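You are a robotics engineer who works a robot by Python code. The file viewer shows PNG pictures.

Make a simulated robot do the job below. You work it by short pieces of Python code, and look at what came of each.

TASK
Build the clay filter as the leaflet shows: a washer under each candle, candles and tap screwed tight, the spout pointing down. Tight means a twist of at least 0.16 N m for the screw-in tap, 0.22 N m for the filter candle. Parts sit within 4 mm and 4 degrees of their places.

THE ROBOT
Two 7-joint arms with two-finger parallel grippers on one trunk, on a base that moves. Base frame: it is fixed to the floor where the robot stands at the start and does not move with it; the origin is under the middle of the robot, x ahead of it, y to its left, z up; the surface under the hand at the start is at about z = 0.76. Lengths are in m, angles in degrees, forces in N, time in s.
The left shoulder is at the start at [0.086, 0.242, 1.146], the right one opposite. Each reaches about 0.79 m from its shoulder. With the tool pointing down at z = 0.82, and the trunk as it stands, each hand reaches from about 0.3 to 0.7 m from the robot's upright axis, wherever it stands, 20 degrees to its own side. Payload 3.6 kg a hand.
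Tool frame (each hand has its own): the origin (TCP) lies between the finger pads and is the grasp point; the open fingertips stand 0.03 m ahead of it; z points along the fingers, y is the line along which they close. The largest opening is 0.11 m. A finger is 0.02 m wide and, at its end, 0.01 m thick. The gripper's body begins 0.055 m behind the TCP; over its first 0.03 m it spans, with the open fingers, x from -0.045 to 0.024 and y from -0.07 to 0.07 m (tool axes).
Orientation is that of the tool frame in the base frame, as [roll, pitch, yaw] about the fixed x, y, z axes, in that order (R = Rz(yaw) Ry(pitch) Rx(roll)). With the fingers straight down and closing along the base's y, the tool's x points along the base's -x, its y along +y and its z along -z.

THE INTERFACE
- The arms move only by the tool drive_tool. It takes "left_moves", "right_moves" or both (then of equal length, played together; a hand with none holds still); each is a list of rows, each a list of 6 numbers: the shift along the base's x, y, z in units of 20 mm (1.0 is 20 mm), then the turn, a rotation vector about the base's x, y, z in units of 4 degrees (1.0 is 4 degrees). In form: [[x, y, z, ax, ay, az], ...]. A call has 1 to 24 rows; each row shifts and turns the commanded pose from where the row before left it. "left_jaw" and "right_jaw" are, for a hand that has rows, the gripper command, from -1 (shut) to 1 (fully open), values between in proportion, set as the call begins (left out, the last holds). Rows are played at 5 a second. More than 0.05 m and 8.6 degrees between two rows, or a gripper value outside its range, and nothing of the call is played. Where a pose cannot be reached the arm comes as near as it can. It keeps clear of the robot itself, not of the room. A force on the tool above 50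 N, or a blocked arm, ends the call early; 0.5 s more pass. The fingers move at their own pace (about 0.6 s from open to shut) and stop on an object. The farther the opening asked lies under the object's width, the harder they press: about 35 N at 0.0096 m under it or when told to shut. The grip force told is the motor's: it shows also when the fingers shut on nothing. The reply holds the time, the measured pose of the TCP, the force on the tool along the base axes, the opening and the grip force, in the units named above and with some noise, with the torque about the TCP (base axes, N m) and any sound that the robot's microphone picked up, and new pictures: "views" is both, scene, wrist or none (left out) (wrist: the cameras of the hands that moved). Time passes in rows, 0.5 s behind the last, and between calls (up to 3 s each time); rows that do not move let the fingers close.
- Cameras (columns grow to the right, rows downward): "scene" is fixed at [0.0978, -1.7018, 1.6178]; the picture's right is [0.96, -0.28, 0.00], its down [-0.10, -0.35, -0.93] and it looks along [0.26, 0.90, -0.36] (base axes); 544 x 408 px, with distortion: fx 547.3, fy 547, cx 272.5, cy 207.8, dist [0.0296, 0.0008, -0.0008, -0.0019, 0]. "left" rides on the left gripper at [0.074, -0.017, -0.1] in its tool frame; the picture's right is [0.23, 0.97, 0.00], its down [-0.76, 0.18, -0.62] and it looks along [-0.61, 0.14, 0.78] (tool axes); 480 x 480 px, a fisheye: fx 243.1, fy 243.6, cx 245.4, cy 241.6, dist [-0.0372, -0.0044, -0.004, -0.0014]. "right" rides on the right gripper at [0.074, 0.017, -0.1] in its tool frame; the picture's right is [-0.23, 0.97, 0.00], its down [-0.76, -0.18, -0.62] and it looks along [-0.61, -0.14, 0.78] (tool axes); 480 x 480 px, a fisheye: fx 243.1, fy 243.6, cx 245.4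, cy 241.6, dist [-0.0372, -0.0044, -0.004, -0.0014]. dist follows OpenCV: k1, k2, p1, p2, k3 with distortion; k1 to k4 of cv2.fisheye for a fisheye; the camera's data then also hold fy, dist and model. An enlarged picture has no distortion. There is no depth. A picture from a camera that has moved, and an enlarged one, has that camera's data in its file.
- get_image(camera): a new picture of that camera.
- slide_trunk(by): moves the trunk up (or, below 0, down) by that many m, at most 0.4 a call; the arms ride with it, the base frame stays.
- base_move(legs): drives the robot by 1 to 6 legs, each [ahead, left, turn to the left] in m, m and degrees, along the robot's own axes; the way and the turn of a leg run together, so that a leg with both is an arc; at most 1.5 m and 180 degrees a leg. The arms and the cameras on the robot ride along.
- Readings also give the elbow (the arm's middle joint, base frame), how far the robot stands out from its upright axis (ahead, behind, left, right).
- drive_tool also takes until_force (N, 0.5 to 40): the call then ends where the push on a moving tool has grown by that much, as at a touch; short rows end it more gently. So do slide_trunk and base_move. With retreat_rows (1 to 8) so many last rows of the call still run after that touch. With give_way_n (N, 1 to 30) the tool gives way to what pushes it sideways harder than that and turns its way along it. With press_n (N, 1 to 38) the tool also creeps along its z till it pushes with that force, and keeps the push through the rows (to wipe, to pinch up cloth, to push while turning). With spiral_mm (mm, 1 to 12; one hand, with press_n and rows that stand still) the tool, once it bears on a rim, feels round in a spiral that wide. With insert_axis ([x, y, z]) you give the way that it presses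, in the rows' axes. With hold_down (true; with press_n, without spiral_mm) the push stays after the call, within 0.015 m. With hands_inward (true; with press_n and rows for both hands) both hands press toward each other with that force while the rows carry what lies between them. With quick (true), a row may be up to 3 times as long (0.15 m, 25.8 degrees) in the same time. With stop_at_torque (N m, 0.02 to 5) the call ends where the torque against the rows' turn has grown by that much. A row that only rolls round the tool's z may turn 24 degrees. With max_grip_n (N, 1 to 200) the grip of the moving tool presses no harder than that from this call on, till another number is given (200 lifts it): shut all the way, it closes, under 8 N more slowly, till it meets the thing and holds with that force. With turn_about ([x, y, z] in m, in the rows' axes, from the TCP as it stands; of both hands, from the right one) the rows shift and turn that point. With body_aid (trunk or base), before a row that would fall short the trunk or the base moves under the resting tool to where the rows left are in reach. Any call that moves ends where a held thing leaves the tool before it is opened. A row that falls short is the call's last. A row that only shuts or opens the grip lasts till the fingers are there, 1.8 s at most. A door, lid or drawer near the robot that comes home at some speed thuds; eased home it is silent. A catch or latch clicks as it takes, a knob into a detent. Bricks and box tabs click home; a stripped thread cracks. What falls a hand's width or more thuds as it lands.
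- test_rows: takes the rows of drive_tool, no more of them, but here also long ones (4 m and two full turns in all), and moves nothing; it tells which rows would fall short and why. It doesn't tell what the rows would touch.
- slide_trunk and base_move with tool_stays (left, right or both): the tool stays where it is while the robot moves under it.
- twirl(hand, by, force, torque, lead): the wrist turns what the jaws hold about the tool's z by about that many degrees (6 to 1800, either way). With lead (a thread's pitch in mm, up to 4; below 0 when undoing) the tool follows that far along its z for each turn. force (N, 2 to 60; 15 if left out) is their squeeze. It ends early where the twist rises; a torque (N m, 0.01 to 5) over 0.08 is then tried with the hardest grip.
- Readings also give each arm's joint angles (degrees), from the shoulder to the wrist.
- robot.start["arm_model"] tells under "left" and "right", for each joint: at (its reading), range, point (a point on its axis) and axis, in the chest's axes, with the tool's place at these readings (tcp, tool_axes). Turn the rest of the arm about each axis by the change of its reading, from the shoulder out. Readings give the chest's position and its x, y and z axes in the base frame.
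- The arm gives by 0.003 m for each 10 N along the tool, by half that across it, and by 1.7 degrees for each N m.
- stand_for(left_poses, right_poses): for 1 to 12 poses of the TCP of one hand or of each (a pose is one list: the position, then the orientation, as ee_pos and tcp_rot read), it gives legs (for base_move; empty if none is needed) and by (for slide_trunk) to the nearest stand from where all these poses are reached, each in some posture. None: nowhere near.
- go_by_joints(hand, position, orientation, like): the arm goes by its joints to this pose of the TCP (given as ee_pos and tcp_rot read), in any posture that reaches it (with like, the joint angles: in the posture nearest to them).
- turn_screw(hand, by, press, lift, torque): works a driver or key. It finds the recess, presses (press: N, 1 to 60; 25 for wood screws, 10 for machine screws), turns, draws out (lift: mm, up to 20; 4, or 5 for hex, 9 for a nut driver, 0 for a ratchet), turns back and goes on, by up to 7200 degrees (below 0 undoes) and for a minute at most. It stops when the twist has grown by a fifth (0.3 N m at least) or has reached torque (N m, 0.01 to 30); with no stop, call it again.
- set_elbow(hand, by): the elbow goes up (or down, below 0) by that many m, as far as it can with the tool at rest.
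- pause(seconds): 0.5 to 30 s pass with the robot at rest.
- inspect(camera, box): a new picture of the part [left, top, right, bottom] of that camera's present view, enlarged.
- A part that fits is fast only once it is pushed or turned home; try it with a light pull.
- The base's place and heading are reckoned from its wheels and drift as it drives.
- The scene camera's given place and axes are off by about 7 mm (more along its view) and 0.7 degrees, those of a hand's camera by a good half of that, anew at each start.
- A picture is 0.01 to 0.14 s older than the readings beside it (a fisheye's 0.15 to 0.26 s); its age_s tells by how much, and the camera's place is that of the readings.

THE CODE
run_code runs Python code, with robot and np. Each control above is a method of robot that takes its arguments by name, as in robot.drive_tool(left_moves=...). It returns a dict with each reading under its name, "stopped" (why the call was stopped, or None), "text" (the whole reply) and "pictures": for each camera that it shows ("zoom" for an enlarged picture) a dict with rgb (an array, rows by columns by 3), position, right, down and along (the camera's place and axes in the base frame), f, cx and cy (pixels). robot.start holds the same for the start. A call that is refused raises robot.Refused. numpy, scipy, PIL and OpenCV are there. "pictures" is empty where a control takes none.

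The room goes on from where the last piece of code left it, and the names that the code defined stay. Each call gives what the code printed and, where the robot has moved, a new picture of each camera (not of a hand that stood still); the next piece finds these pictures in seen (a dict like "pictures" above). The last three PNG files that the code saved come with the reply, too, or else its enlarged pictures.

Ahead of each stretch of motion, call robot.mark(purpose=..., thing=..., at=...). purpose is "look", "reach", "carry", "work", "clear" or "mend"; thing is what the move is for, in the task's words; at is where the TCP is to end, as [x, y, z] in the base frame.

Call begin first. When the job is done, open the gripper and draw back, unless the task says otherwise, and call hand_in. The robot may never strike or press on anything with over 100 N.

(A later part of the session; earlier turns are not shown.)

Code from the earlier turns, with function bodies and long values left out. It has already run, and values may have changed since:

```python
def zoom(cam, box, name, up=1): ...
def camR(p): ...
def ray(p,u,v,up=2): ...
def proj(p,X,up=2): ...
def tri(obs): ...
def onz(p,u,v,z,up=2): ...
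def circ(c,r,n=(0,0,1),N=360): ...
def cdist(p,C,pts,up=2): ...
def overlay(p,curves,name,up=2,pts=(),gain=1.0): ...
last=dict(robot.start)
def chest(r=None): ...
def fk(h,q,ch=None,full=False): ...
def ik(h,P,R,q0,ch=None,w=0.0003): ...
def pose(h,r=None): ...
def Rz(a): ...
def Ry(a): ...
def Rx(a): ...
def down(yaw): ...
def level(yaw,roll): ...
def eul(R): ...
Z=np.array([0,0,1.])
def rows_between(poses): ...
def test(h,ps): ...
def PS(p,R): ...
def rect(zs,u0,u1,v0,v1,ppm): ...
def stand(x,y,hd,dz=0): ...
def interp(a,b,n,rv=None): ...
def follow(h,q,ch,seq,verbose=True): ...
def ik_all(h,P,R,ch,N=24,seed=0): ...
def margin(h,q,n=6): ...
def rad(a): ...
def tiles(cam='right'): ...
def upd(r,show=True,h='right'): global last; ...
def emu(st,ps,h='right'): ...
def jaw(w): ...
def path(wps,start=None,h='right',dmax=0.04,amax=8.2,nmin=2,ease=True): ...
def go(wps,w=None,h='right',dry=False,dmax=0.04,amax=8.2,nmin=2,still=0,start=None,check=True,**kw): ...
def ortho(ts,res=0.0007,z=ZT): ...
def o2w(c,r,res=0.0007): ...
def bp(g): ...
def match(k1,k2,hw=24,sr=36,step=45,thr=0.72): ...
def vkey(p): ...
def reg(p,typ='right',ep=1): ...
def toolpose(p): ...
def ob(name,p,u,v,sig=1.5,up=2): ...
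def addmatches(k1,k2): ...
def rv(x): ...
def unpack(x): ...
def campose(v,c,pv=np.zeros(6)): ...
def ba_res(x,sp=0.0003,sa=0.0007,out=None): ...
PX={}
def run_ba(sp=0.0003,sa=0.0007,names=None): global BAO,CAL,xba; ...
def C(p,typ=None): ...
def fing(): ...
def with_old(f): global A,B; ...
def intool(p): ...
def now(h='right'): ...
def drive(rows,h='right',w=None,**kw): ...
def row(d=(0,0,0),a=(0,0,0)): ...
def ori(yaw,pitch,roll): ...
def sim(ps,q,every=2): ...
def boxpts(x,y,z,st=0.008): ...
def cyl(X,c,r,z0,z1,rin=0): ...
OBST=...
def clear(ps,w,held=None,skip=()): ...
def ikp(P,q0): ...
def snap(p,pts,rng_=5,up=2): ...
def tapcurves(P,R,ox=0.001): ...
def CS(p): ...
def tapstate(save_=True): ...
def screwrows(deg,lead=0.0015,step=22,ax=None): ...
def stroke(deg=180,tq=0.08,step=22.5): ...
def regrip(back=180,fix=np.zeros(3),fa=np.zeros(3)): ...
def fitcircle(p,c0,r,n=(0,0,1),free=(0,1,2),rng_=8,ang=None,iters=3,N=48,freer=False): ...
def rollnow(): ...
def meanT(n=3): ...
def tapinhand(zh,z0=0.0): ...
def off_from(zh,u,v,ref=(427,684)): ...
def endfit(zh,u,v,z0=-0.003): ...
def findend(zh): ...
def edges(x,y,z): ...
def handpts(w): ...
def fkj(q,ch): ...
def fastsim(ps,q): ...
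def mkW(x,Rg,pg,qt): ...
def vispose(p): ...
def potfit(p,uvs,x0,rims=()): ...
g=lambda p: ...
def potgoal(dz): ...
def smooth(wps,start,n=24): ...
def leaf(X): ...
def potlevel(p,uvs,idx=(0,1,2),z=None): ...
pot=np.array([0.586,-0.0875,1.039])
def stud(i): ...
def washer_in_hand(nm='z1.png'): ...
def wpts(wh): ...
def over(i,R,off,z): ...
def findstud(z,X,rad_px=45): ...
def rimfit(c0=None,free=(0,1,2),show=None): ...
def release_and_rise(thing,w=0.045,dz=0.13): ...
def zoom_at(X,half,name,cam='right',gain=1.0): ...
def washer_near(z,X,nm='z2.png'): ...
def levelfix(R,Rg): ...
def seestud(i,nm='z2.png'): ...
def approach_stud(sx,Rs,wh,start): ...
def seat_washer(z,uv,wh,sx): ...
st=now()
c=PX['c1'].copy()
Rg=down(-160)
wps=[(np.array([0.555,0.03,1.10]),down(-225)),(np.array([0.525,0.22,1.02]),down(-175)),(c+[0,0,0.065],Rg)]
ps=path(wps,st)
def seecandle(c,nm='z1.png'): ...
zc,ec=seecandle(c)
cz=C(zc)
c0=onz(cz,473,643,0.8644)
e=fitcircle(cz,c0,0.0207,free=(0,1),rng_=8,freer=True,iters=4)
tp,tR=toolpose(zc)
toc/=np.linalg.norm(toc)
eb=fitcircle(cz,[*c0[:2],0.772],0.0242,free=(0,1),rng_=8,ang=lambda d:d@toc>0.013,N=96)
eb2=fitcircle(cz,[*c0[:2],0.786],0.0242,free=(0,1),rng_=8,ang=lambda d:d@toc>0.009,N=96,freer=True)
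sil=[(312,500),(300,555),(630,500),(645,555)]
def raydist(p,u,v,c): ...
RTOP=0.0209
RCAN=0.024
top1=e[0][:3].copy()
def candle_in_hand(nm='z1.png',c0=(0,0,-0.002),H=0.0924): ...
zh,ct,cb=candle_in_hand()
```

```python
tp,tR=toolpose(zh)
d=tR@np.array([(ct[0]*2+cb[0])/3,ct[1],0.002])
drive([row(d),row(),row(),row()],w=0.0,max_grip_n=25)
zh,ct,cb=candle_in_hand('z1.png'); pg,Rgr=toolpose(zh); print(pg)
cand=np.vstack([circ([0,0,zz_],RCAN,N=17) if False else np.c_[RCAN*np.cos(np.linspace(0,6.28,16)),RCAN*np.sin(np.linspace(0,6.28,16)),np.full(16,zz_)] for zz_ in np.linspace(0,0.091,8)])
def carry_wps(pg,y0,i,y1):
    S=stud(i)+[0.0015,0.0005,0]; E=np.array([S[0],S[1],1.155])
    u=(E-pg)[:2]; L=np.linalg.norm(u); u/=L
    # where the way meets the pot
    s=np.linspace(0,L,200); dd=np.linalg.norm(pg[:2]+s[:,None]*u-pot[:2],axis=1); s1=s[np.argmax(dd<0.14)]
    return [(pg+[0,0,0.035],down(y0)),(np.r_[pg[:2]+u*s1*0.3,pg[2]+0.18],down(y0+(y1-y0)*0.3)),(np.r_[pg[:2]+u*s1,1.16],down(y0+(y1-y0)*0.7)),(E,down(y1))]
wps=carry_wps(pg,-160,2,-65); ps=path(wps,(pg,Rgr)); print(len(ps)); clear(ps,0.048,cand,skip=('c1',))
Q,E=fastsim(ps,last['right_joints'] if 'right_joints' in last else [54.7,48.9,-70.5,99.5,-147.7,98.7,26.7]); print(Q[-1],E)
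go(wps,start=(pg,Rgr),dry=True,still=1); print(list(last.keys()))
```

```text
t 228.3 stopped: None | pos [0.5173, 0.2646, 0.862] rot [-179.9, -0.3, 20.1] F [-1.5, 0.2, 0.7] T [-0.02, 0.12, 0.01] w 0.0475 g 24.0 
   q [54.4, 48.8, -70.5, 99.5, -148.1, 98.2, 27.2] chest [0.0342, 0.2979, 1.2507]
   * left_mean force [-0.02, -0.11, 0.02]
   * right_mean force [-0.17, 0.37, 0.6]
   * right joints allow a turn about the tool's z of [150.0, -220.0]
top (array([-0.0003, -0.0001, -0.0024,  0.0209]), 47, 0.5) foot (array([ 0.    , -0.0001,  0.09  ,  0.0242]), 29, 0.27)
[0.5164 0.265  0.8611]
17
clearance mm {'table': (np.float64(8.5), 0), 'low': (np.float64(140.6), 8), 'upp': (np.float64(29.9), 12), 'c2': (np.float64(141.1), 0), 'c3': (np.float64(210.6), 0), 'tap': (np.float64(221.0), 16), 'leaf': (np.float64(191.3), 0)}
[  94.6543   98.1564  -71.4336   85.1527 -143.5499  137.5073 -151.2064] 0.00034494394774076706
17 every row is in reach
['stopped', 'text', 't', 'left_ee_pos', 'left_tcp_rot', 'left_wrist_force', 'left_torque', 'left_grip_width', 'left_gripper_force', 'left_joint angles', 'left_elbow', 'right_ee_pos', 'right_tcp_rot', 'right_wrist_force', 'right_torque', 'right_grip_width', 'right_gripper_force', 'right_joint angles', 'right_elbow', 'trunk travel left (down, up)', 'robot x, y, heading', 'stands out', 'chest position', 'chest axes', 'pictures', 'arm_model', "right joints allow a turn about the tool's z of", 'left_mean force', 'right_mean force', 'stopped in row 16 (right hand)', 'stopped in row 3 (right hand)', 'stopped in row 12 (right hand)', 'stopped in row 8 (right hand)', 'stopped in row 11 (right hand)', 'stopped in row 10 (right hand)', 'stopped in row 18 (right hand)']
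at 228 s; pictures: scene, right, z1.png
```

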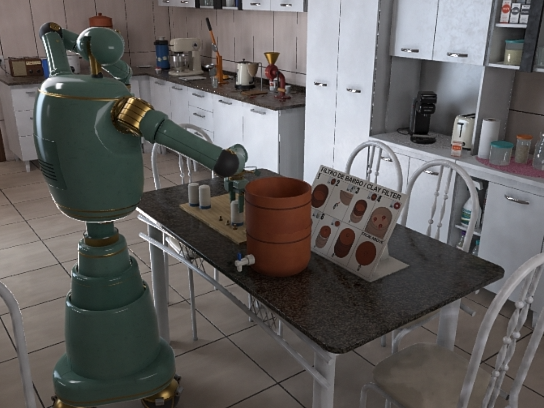

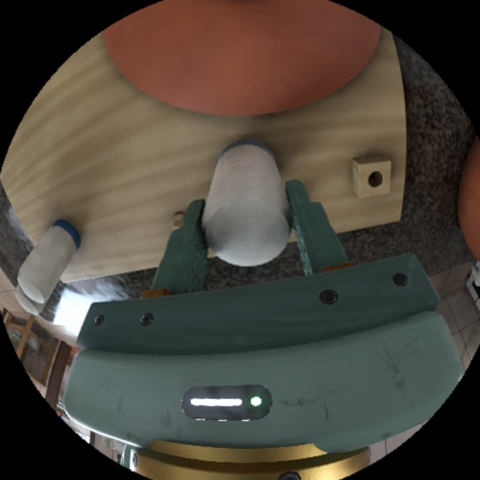

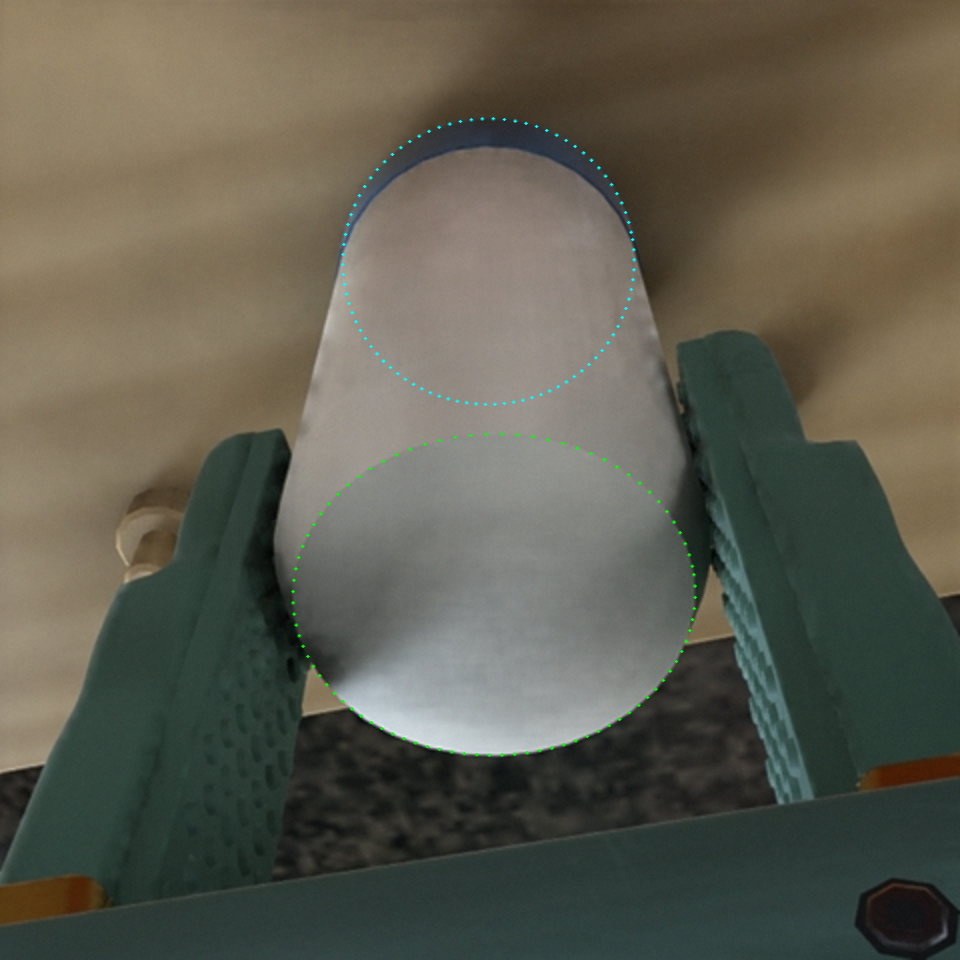

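```python
OBST.pop('c1',None)
robot.mark(purpose='carry',thing='filter candle',at=[*stud(2)[:2].tolist(),1.033])
rows=rows_between(smooth(wps,(pg,Rgr),n=22))+[[0.0]*6]
R_=np.array(rows); print(np.linalg.norm(R_[:,:3],axis=1).max()*0.02,np.linalg.norm(R_[:,3:],axis=1).max()*4)
drive(rows)
zh,ct,cb=candle_in_hand('z1.png')
e0=rimfit(show='z2.png'); print(e0, now())
z=zoom_at(stud(2),40,'z3.png',gain=1.6)
```

```text
0.03709490074954298 6.469474663305336
t 233.1 stopped: None | pos [0.5806, -0.138, 1.1562] rot [179.8, 0.1, 114.9] F [-1.0, 0.2, -0.7] T [-0.03, 0.0, -0.03] w 0.0474 g 23.1 
   q [91.6, 98.2, -68.5, 84.8, -142.8, 136.8, -150.8] chest [0.0344, 0.2974, 1.2507]
   * right joints allow a turn about the tool's z of [330.0, -20.0]
top (array([-0.0002, -0.0001, -0.0025,  0.0209]), 48, 0.48) foot (array([ 0.0001, -0.0001,  0.0899,  0.0242]), 29, 0.22)
(array([ 0.5833, -0.0886,  1.0441,  0.1003]), 72, 1.02) (array([ 0.5812, -0.1388,  1.156 ]), array([[-0.4197,  0.9077,  0.005 ],
       [ 0.9077,  0.4197, -0.0012],
       [-0.0032,  0.004 , -1.    ]]))
at 233 s; pictures: scene, right, z1.png, z2.png, z3.png
```

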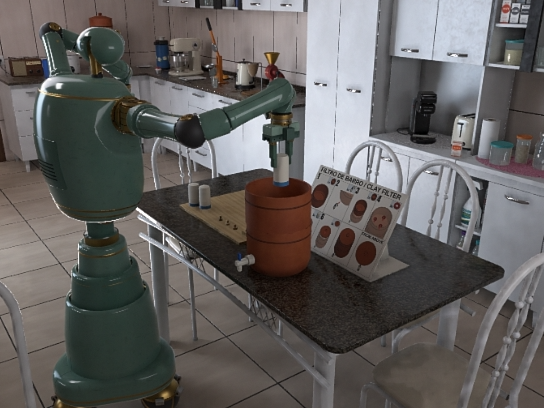

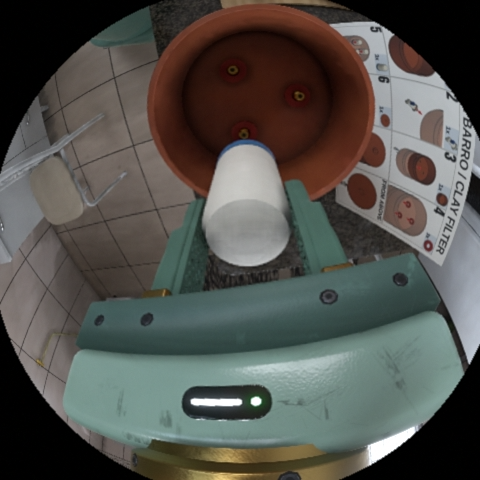

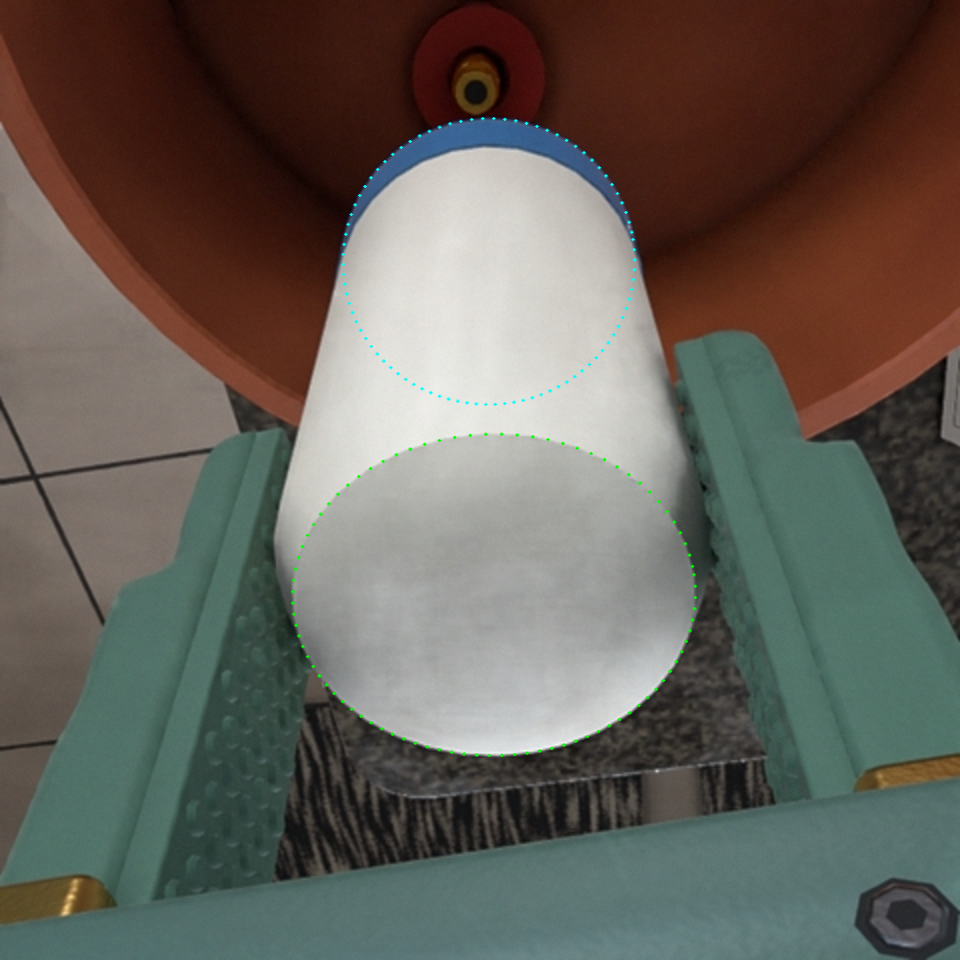

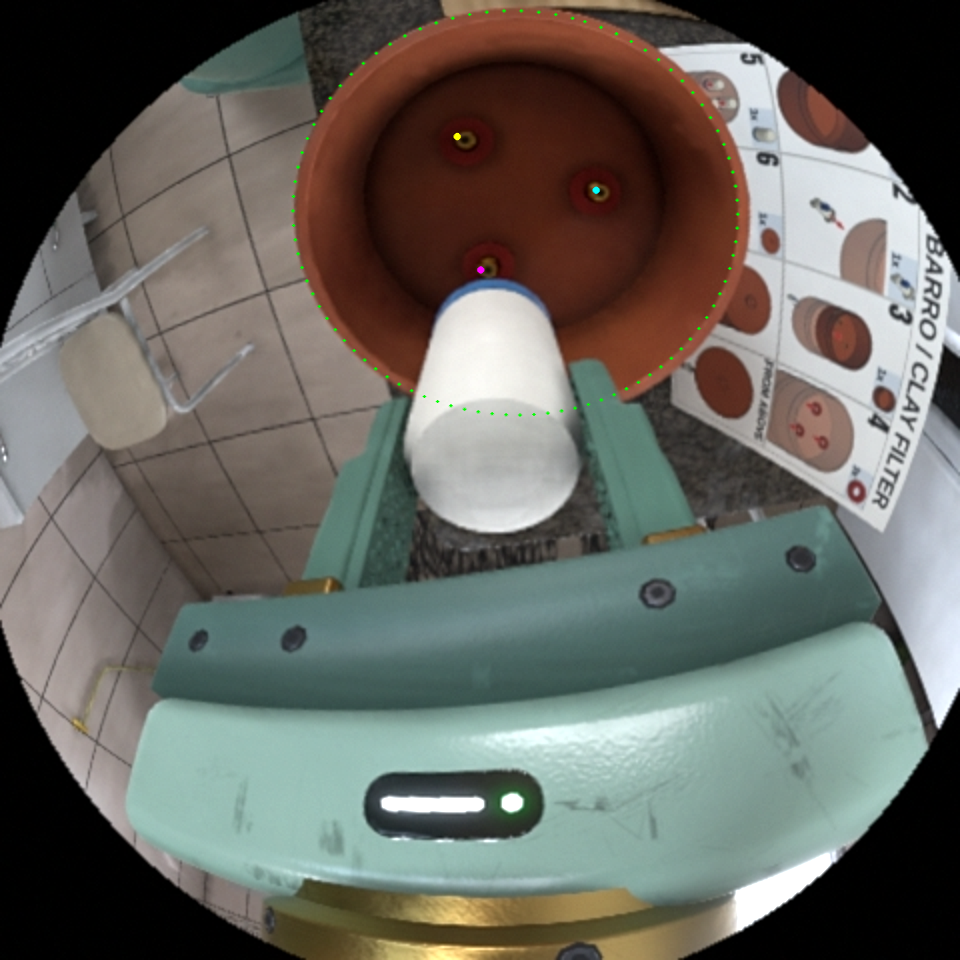

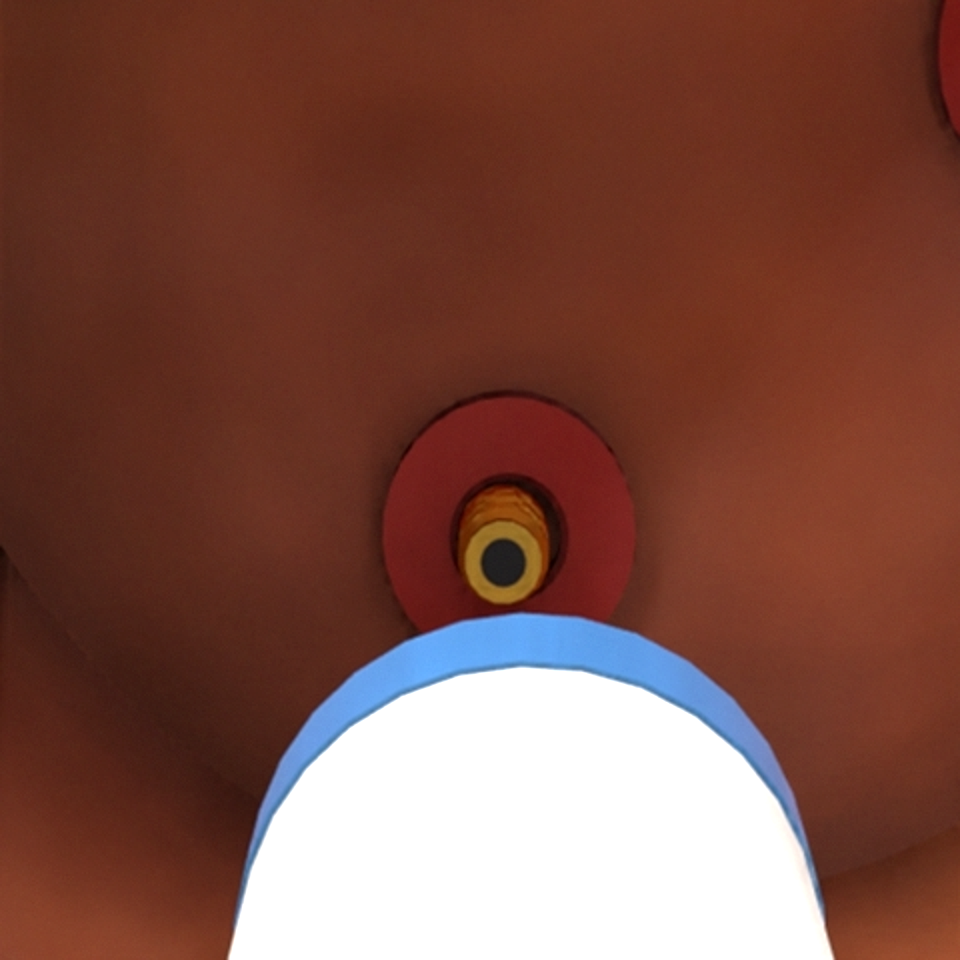

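```python
def mstud(X,nm=None,half=35):
    z=zoom_at(X,half,None); u,v,sc=findstud(z,X,110)
    e=fitcircle(C(z),onz(C(z),u,v,X[2]),0.003,free=(0,1),rng_=8,freer=True)
    if nm: overlay(C(z),[circ(e[0][:3],e[0][3])],nm,gain=1.5)
    print('stud',e,sc); return e[0][:3],z
SS=[]
for i in range(3):
    X=stud(i).copy(); X[2]=0.944
    s_,z_=mstud(X,f'z{i+1}.png'); SS.append(s_); print(toolpose(z_)[0])
SS=np.array(SS); print(SS.mean(0),[np.linalg.norm(SS[i]-SS[(i+1)%3]) for i in range(3)],[np.degrees(np.arctan2(*(s-SS.mean(0))[1::-1])) for s in SS])
```

```text
stud (array([ 0.6373, -0.0718,  0.944 ,  0.0029]), 48, 0.2) 2.38
[ 0.5812 -0.1388  1.156 ]
stud (array([ 0.5487, -0.0569,  0.944 ,  0.0029]), 48, 0.41) 2.24
[ 0.5812 -0.1388  1.156 ]
stud (array([ 0.5802, -0.1411,  0.944 ,  0.0029]), 48, 0.27) 1.93
[ 0.5812 -0.1388  1.156 ]
[ 0.5887 -0.0899  0.944 ] [np.float64(0.08982474268354543), np.float64(0.08984726057138545), np.float64(0.08978987086049192)] [np.float64(20.504896311477697), np.float64(140.50944942457556), np.float64(-99.46112261068049)]
at 233 s; pictures: z1.png, z2.png, z3.png
```

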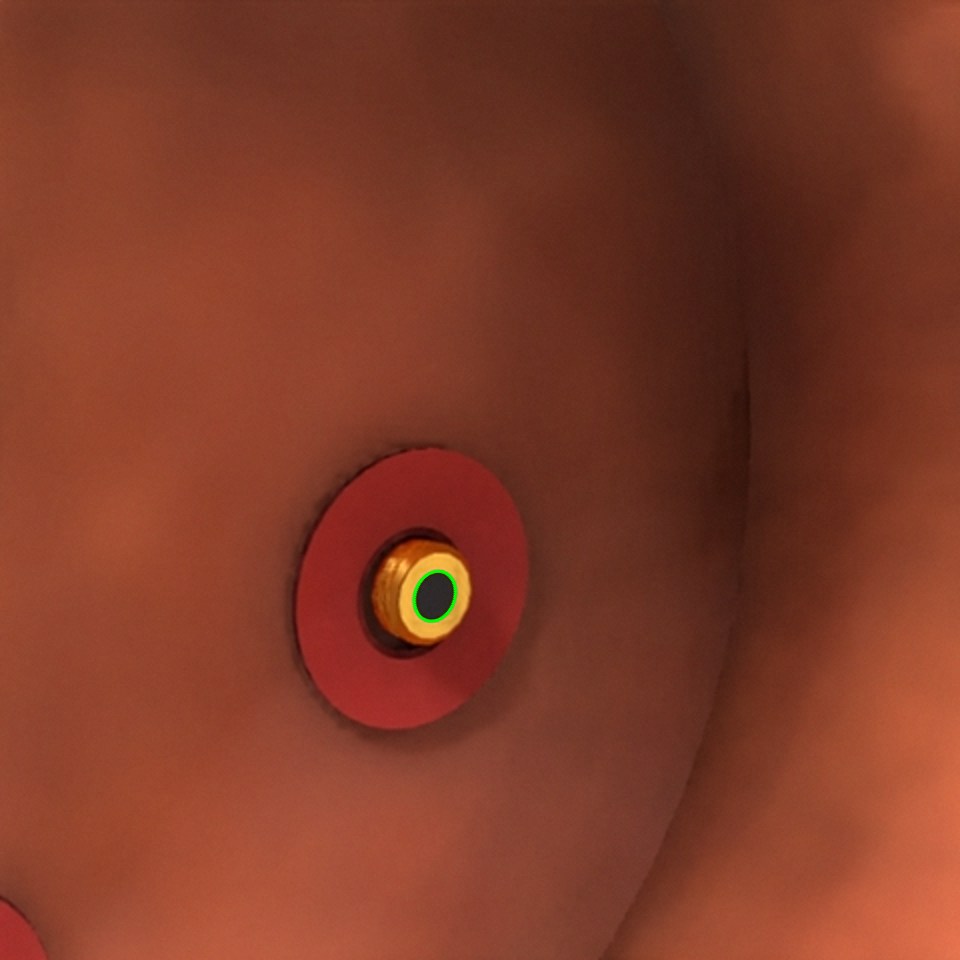

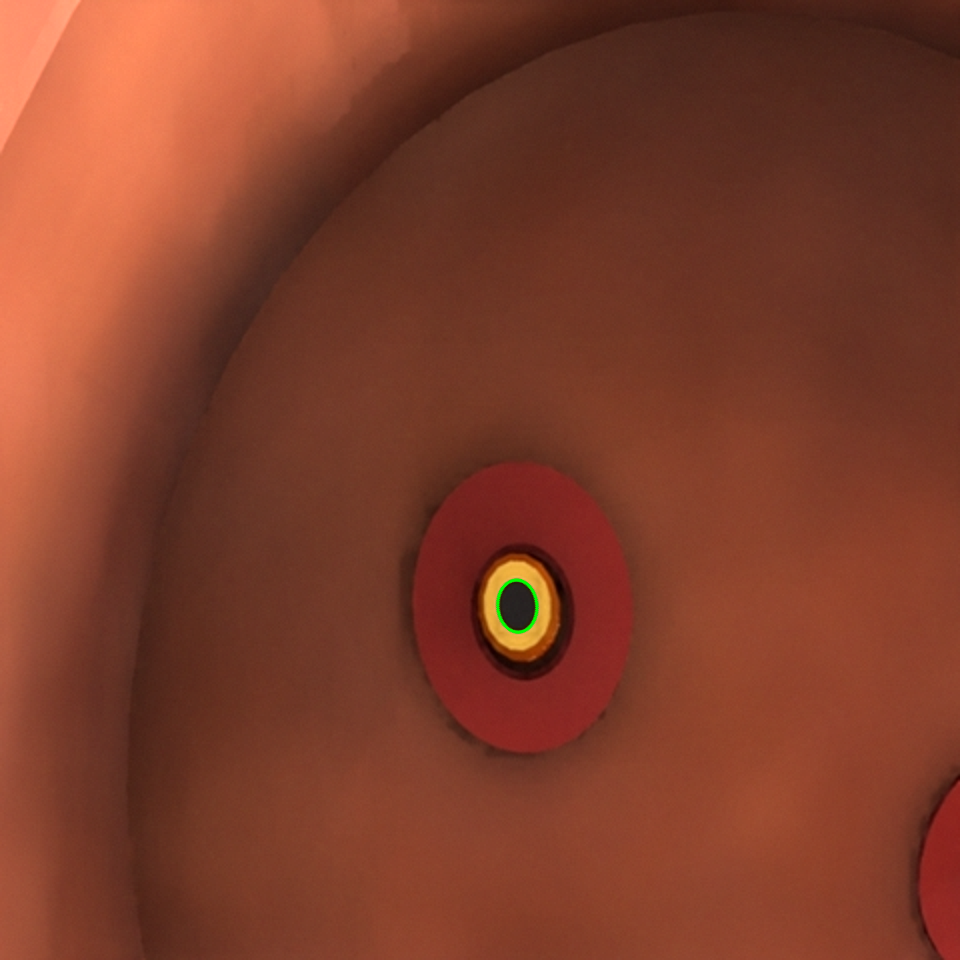

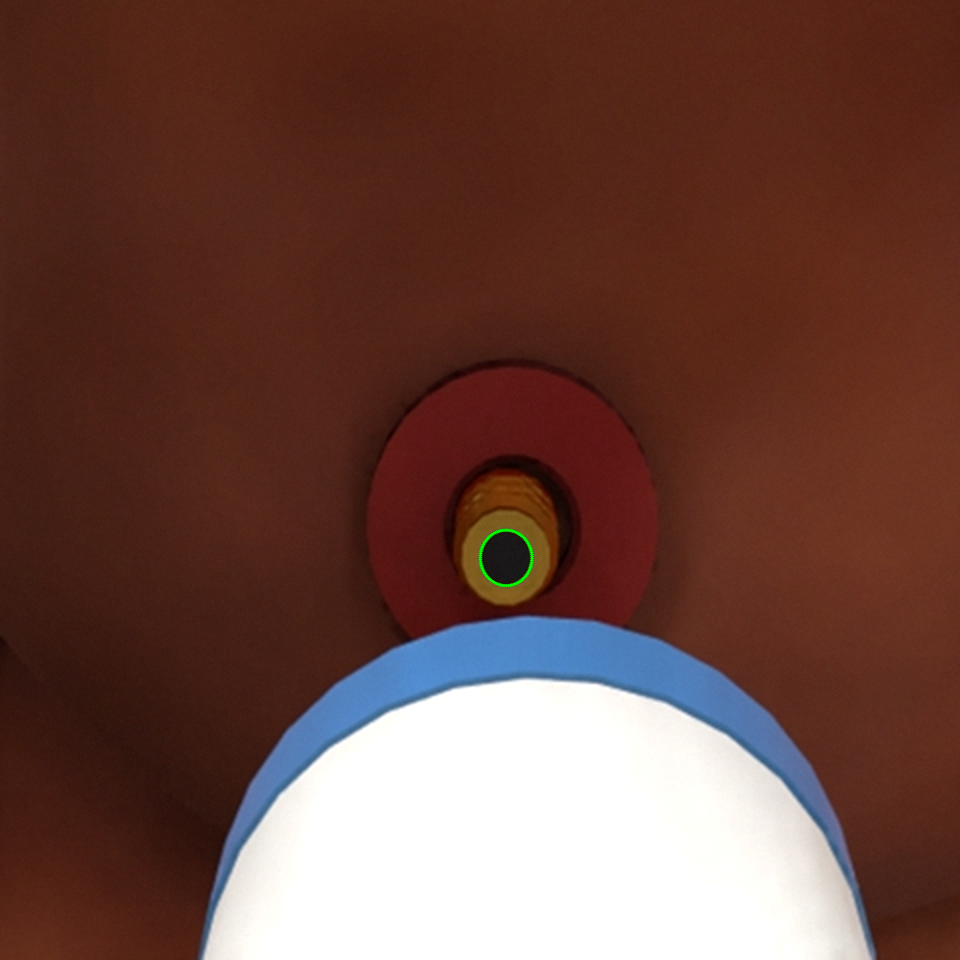

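```python
st=now(); Rs=down(-65)
Pg=np.array([*SS[2][:2],0.944+0.09+0.008])
go([(Pg+[0,0,0.05],Rs),(Pg,Rs)],start=st,dmax=0.025,still=1)
S2=[]
for i in (0,1):
    s_,z_=mstud(SS[i],f'z{i+1}.png'); S2.append(s_)
tp,tR=toolpose(z_); cam=C(z_)['position']; k=np.linalg.norm(SS[0]-SS[1])/np.linalg.norm(S2[0]-S2[1]); S2k=[cam+(s-cam)*k for s in S2]
foot=tp+tR@cb
for S in (S2,S2k):
    tgt=(S[0]+S[1])/2+Rz(90)@(S[1]-S[0])*np.sqrt(3)/2; print(k,tgt,(tgt-foot)*1000)
print(tp,tR)
```

```text
t 234.7 stopped: None | pos [0.5796, -0.1395, 1.0398] rot [-179.8, -0.1, 114.9] F [-0.2, 0.9, -2.4] T [0.0, 0.0, 0.02] w 0.0474 g 23.5 
   q [90.2, 100.8, -88.9, 87.6, -121.4, 104.0, -131.7] chest [0.0345, 0.2976, 1.2507]
   * right joints allow a turn about the tool's z of [310.0, -40.0]
stud (array([ 0.6355, -0.0698,  0.944 ,  0.0029]), 48, 0.25) 2.35
stud (array([ 0.5479, -0.055 ,  0.944 ,  0.0029]), 48, 0.41) 2.37
1.0114117314185374 [ 0.5789 -0.1382  0.944 ] [-0.2213  2.7494 -7.0611]
1.0114117314185374 [ 0.5791 -0.139   0.9418] [-0.0484  1.9681 -9.2921]
[ 0.5796 -0.1411  1.0409] [[-0.4208  0.9071 -0.0044]
 [ 0.9071  0.4209  0.0014]
 [ 0.0031 -0.0034 -1.    ]]
at 235 s; pictures: scene, right, z1.png, z2.png
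```

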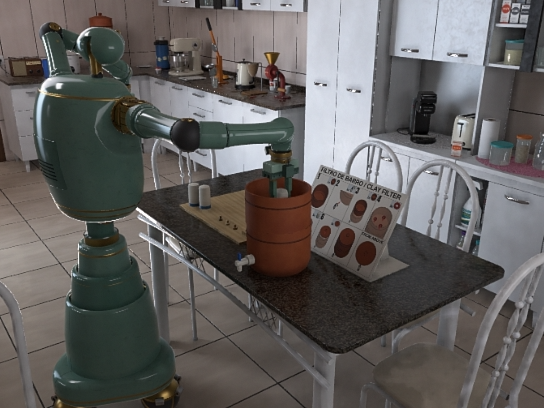

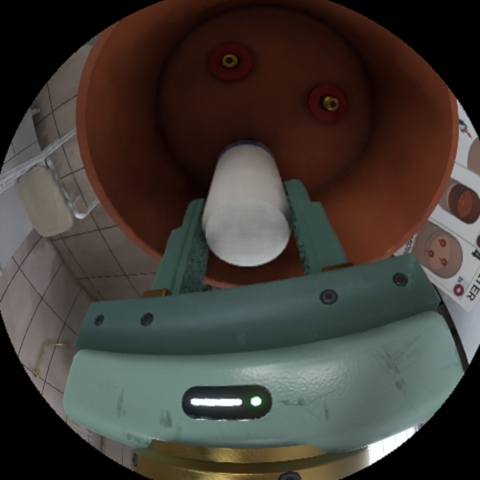

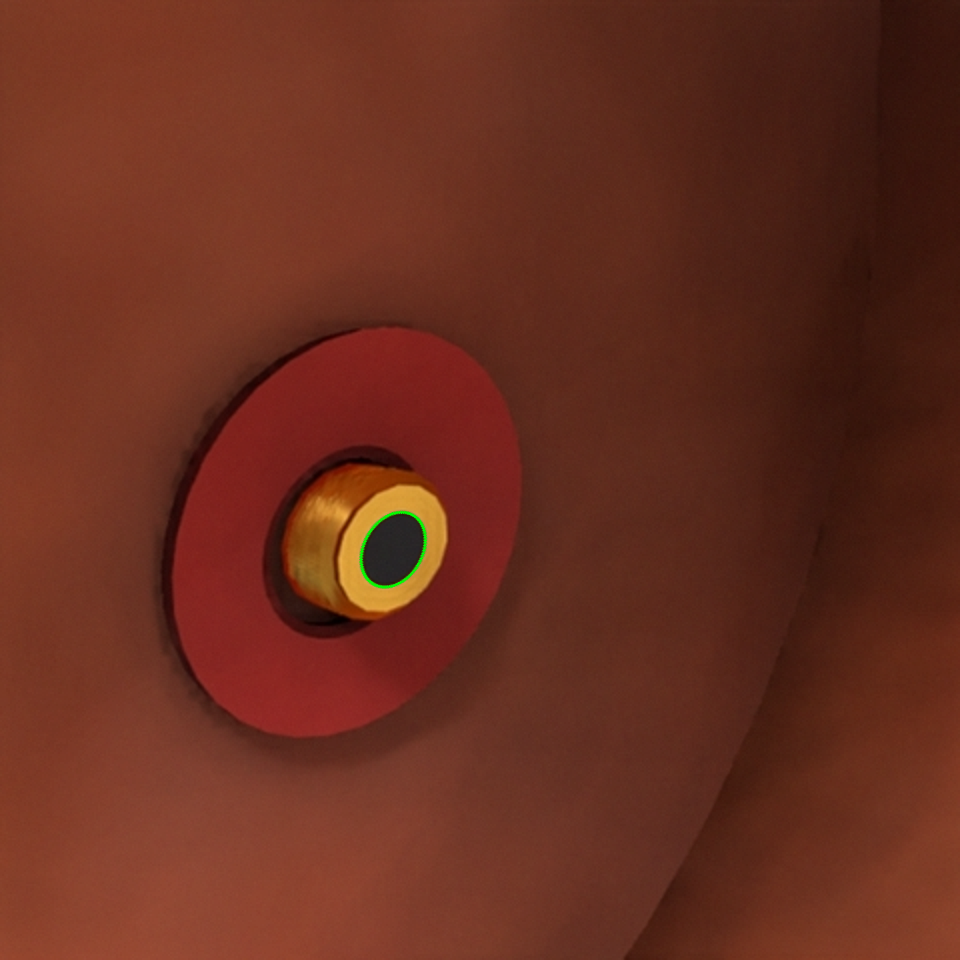

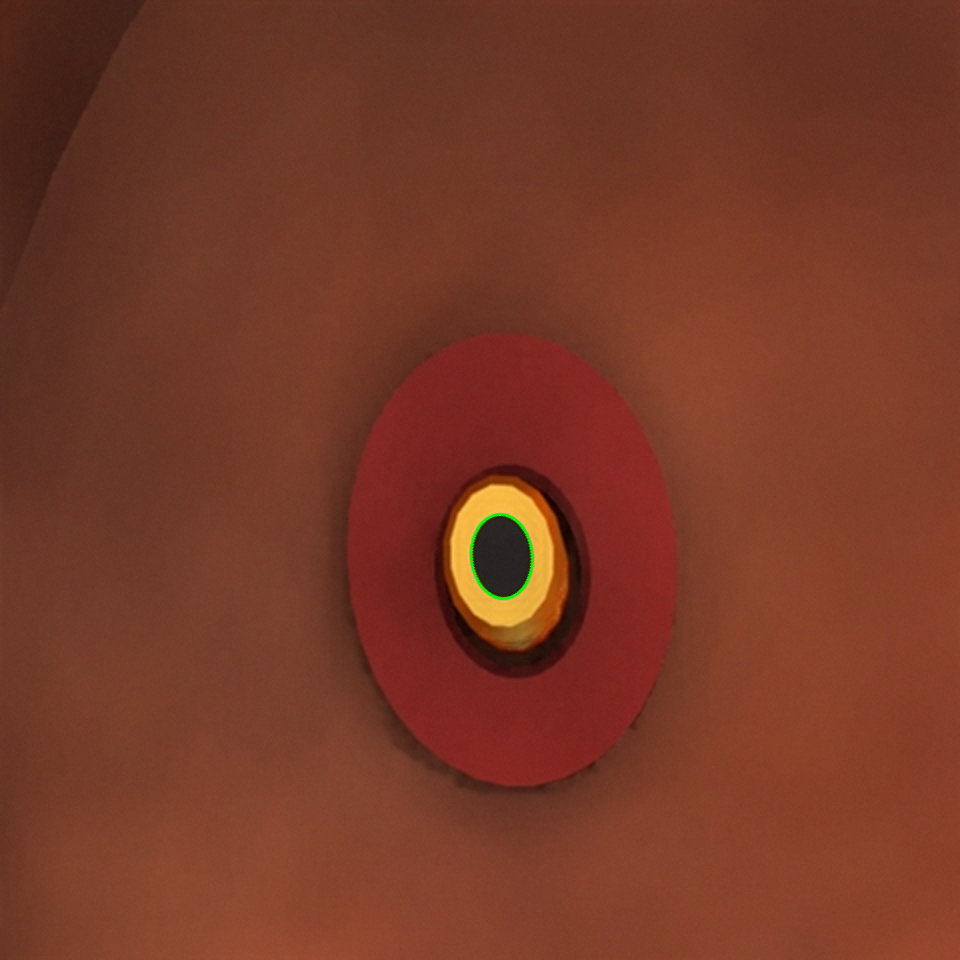

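```python
r=drive([row([-0.0001,0.0023,-0.002]),row([0,0,-0.002])]+[row([0,0,-0.001])]*14,until_force=2.5)
def aim2():
    S2=[]
    for i in (0,1):
        s_,z_=mstud(SS[i]); S2.append(s_)
    tp,tR=toolpose(z_); cam=C(z_)['position']; k=0.0896/np.linalg.norm(S2[0]-S2[1]); S=[cam+(s-cam)*k for s in S2]
    tgt=(S[0]+S[1])/2+Rz(90)@(S[1]-S[0])*np.sqrt(3)/2; print(k,tgt,'off',(tgt-(tp+tR@cb))*1000,tp)
zh,ct,cb=candle_in_hand('z1.png'); aim2()
```

```text
t 237.7 stopped: stopped in row 12 (right hand): the force on the tool changed by as much as was asked; the commanded pose now lies on the row's line, as far along as the tool got | pos [0.5786, -0.1384, 1.0284] rot [-179.9, -0.2, 114.9] F [-1.3, 0.0, -2.1] T [0.07, -0.08, -0.01] w 0.0475 g 20.7 
   q [89.6, 100.7, -90.7, 87.8, -119.5, 100.7, -129.8] chest [0.0343, 0.2975, 1.2507]
   * right joints allow a turn about the tool's z of [300.0, -40.0]
   * stopped in row 12 (right hand) the force on the tool changed by as much as was asked; the commanded pose now lies on the row's line, as far along as the tool got
top (array([-0.0002, -0.0002, -0.0025,  0.0209]), 47, 0.33) foot (array([-0.0002,  0.    ,  0.0899,  0.0242]), 29, 0.27)
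stud (array([ 0.6346, -0.0687,  0.944 ,  0.003 ]), 48, 0.19) 2.41
stud (array([ 0.5458, -0.0534,  0.944 ,  0.003 ]), 48, 0.33) 2.4
0.9939897991409452 [ 0.5769 -0.1376  0.9451] off [ 0.113  -0.2247  6.0243] [ 0.5769 -0.1374  1.029 ]
at 238 s; pictures: scene, right, z1.png
```

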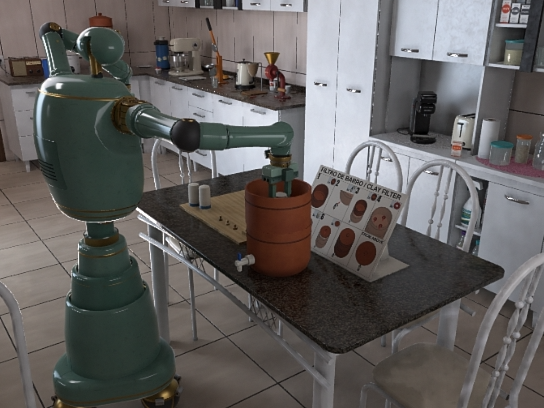

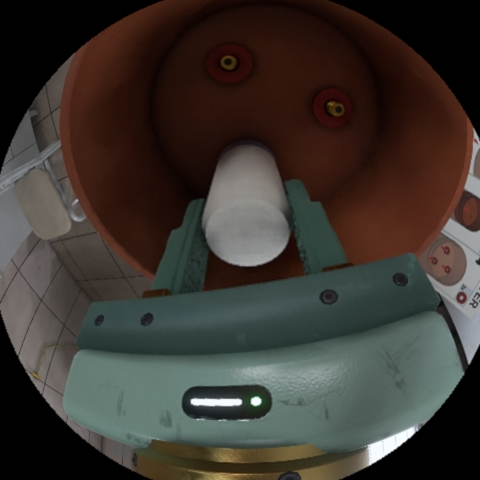

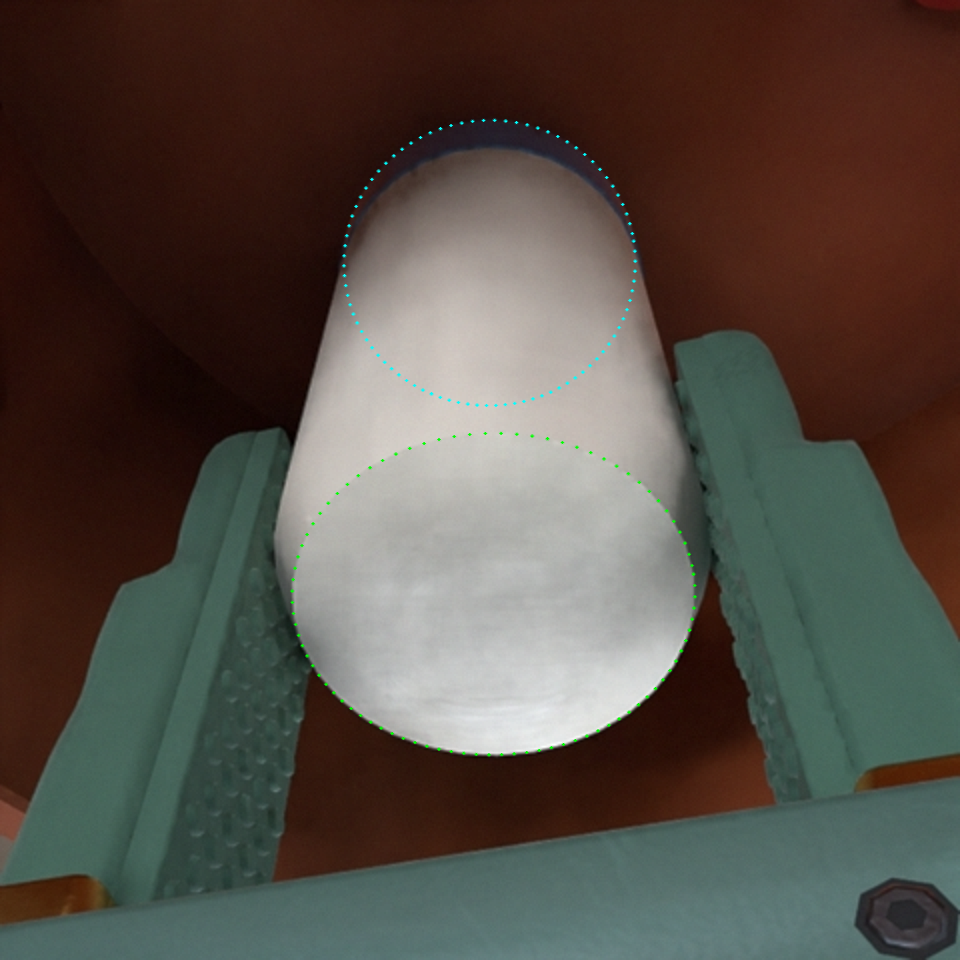

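```python
robot.mark(purpose='work',thing='filter candle',at=[0.578,-0.138,1.024])
r=drive(screwrows(286,lead=0.00175,step=22,ax=-Z),press_n=3,stop_at_torque=0.15)
print(r['text'][:600])
zh,ct,cb=candle_in_hand('z1.png'); print(toolpose(zh))
```

```text
t 240.8 stopped: None | pos [0.5778, -0.138, 1.0259] rot [-179.9, -0.3, -170.9] F [-1.6, 0.6, 2.7] T [-0.03, -0.03, 0.02] w 0.0475 g 21.2 
   q [87.1, 100.6, -89.0, 87.9, -118.9, 99.7, 156.5] chest [0.0341, 0.2976, 1.2507]
   * right joints allow a turn about the tool's z of [10.0, -330.0]
t: 240.8
left_ee_pos: [0.1297, 0.739, 1.1252]
left_tcp_rot: [180.0, -0.2, -150.8]
left_wrist_force: [-0.1, -0.5, -0.1]
left_torque: [0.01, 0.02, 0.01]
left_grip_width: 0.1099
left_gripper_force: 0.1
left_joint angles: [-3.0, 134.8, 1.8, 131.1, 140.1, -66.1, 53.5]
left_elbow: [-0.1191, 0.7435, 1.4618]
right_ee_pos: [0.5778, -0.138, 1.0259]
right_tcp_rot: [-179.9, -0.3, -170.9]
right_wrist_force: [-1.6, 0.6, 2.7]
right_torque: [-0.03, -0.03, 0.02]
right_grip_width: 0.0475
right_gripper_force: 21.2
right_joint angles: [87.1, 100.6, -89.0, 87.9, -118.9, 99.7, 156.5]
right_elbow: [0.2987, -0.1894, 
top (array([-0.0002, -0.0002, -0.0025,  0.0209]), 47, 0.44) foot (array([-0.0001, -0.    ,  0.0899,  0.0242]), 28, 0.39)
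(array([ 0.579 , -0.1375,  1.0265]), array([[-0.9873, -0.1591, -0.0013],
       [-0.1591,  0.9872, -0.0039],
       [ 0.0019, -0.0036, -1.    ]]))
at 241 s; pictures: scene, right, z1.png
```

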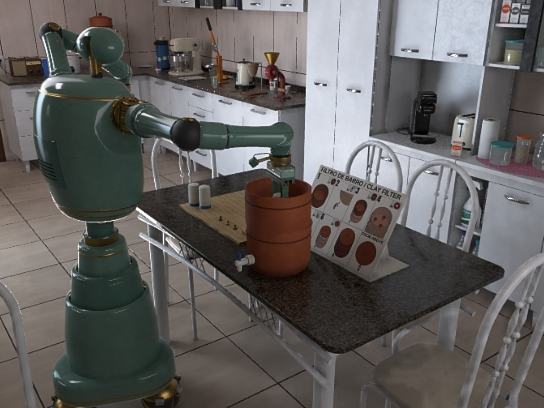

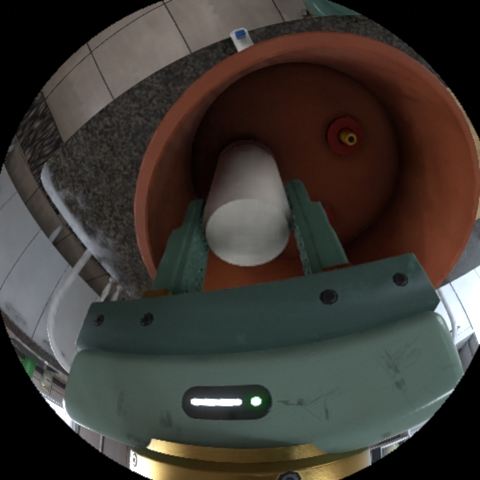

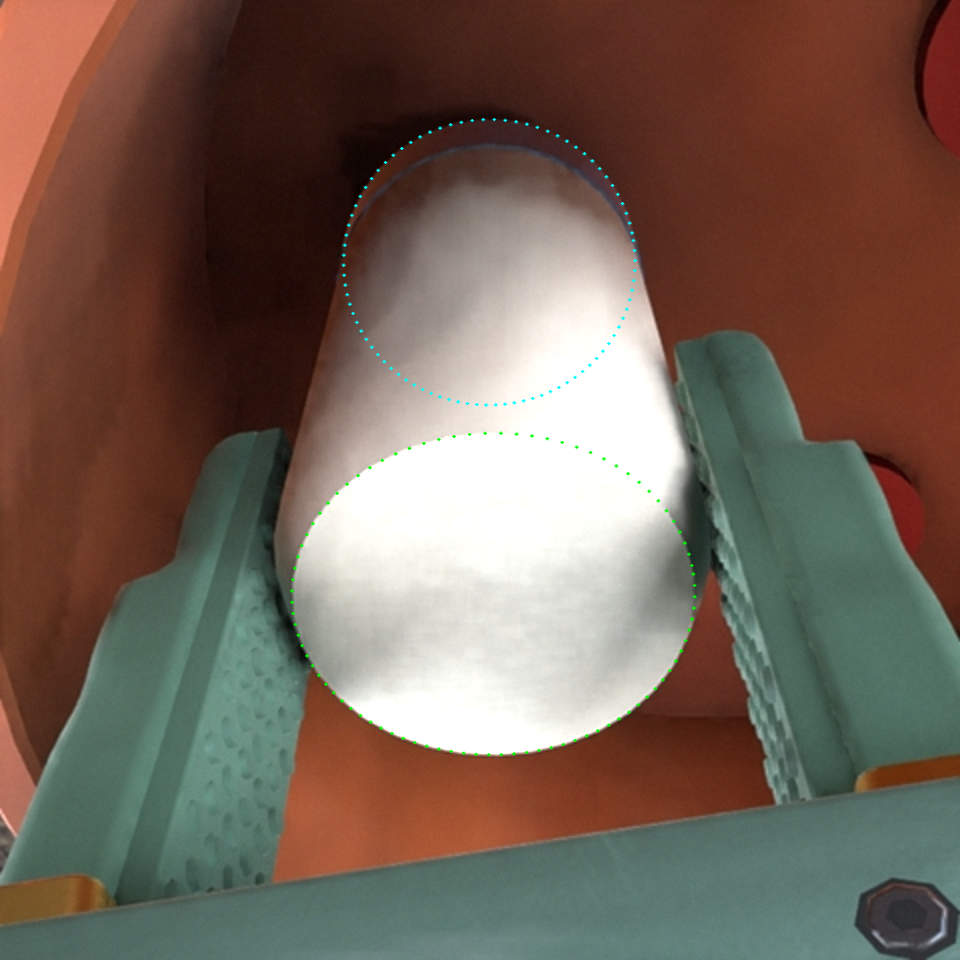

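```python
def restroke(deg,back=None,step=22,lim=0.08,w=0.056,g=25):
    back=deg if back is None else back
    r=drive([row()]+screwrows(-back,lead=0,step=23.9,ax=-Z),w=w); assert not r['stopped']
    return drive([row()]+screwrows(deg,lead=0.00175,step=step,ax=-Z),w=0.0,max_grip_n=g,stop_at_torque=lim)
r=restroke(310)
zh,ct,cb=candle_in_hand('z1.png'); print(toolpose(zh)[0])
```

```text
t 244.3 stopped: None | pos [0.5785, -0.1368, 1.0259] rot [-179.7, 0.0, 139.3] F [0.4, 0.7, 0.2] T [-0.03, 0.01, 0.03] w 0.0564 g 0.0 
   q [69.1, 101.2, -75.2, 88.1, -113.2, 94.7, -151.5] chest [0.0344, 0.2977, 1.2503]
   * right joints allow a turn about the tool's z of [320.0, -20.0]
t 248.2 stopped: None | pos [0.5773, -0.138, 1.022] rot [-179.6, 0.0, -171.1] F [-0.9, -1.2, 0.4] T [0.0, 0.02, 0.08] w 0.0473 g 21.1 
   q [85.1, 100.7, -88.0, 88.1, -118.1, 98.3, 157.5] chest [0.0341, 0.2976, 1.2507]
   * right joints allow a turn about the tool's z of [10.0, -330.0]
top (array([-0.0004, -0.0002, -0.0036,  0.0209]), 47, 0.44) foot (array([-0.0001,  0.0002,  0.0888,  0.0242]), 29, 0.45)
[ 0.5779 -0.1373  1.024 ]
at 248 s; pictures: scene, z1.png
```

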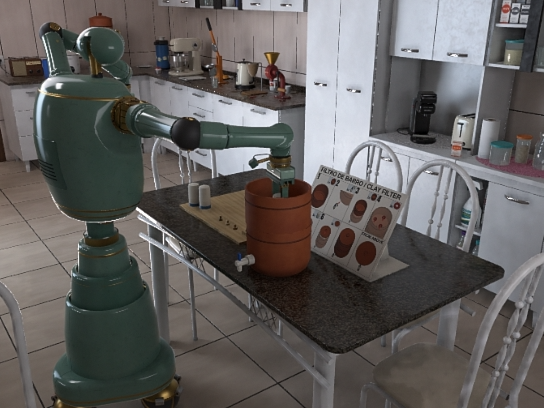

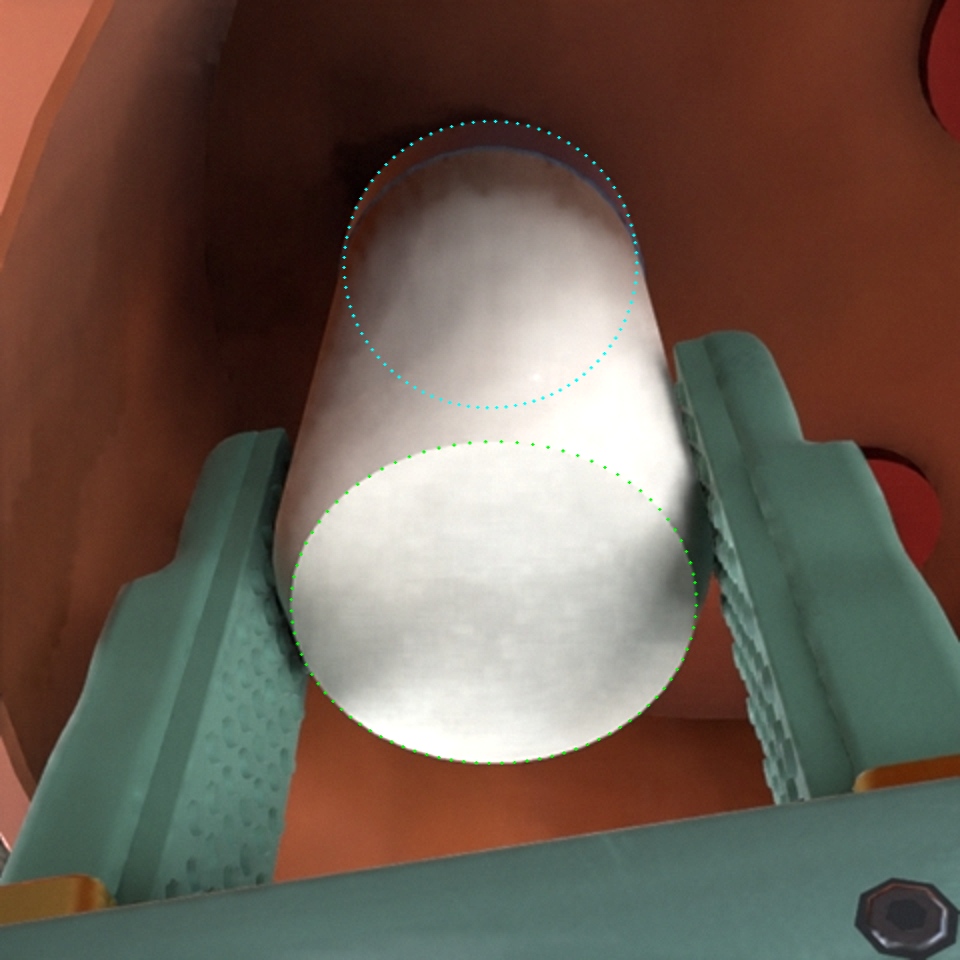

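```python
g=robot.get_image(camera='right'); print([k for k in g.keys()], g['text'][:200])
print(meanT(2))
```

```text
['stopped', 'text', 'taken', 'pictures'] taken
[[ 0.    0.02  0.08]
 [ 0.02 -0.02 -0.03]
 [ 0.01  0.   -0.05]]
at 249 s; pictures: scene
```

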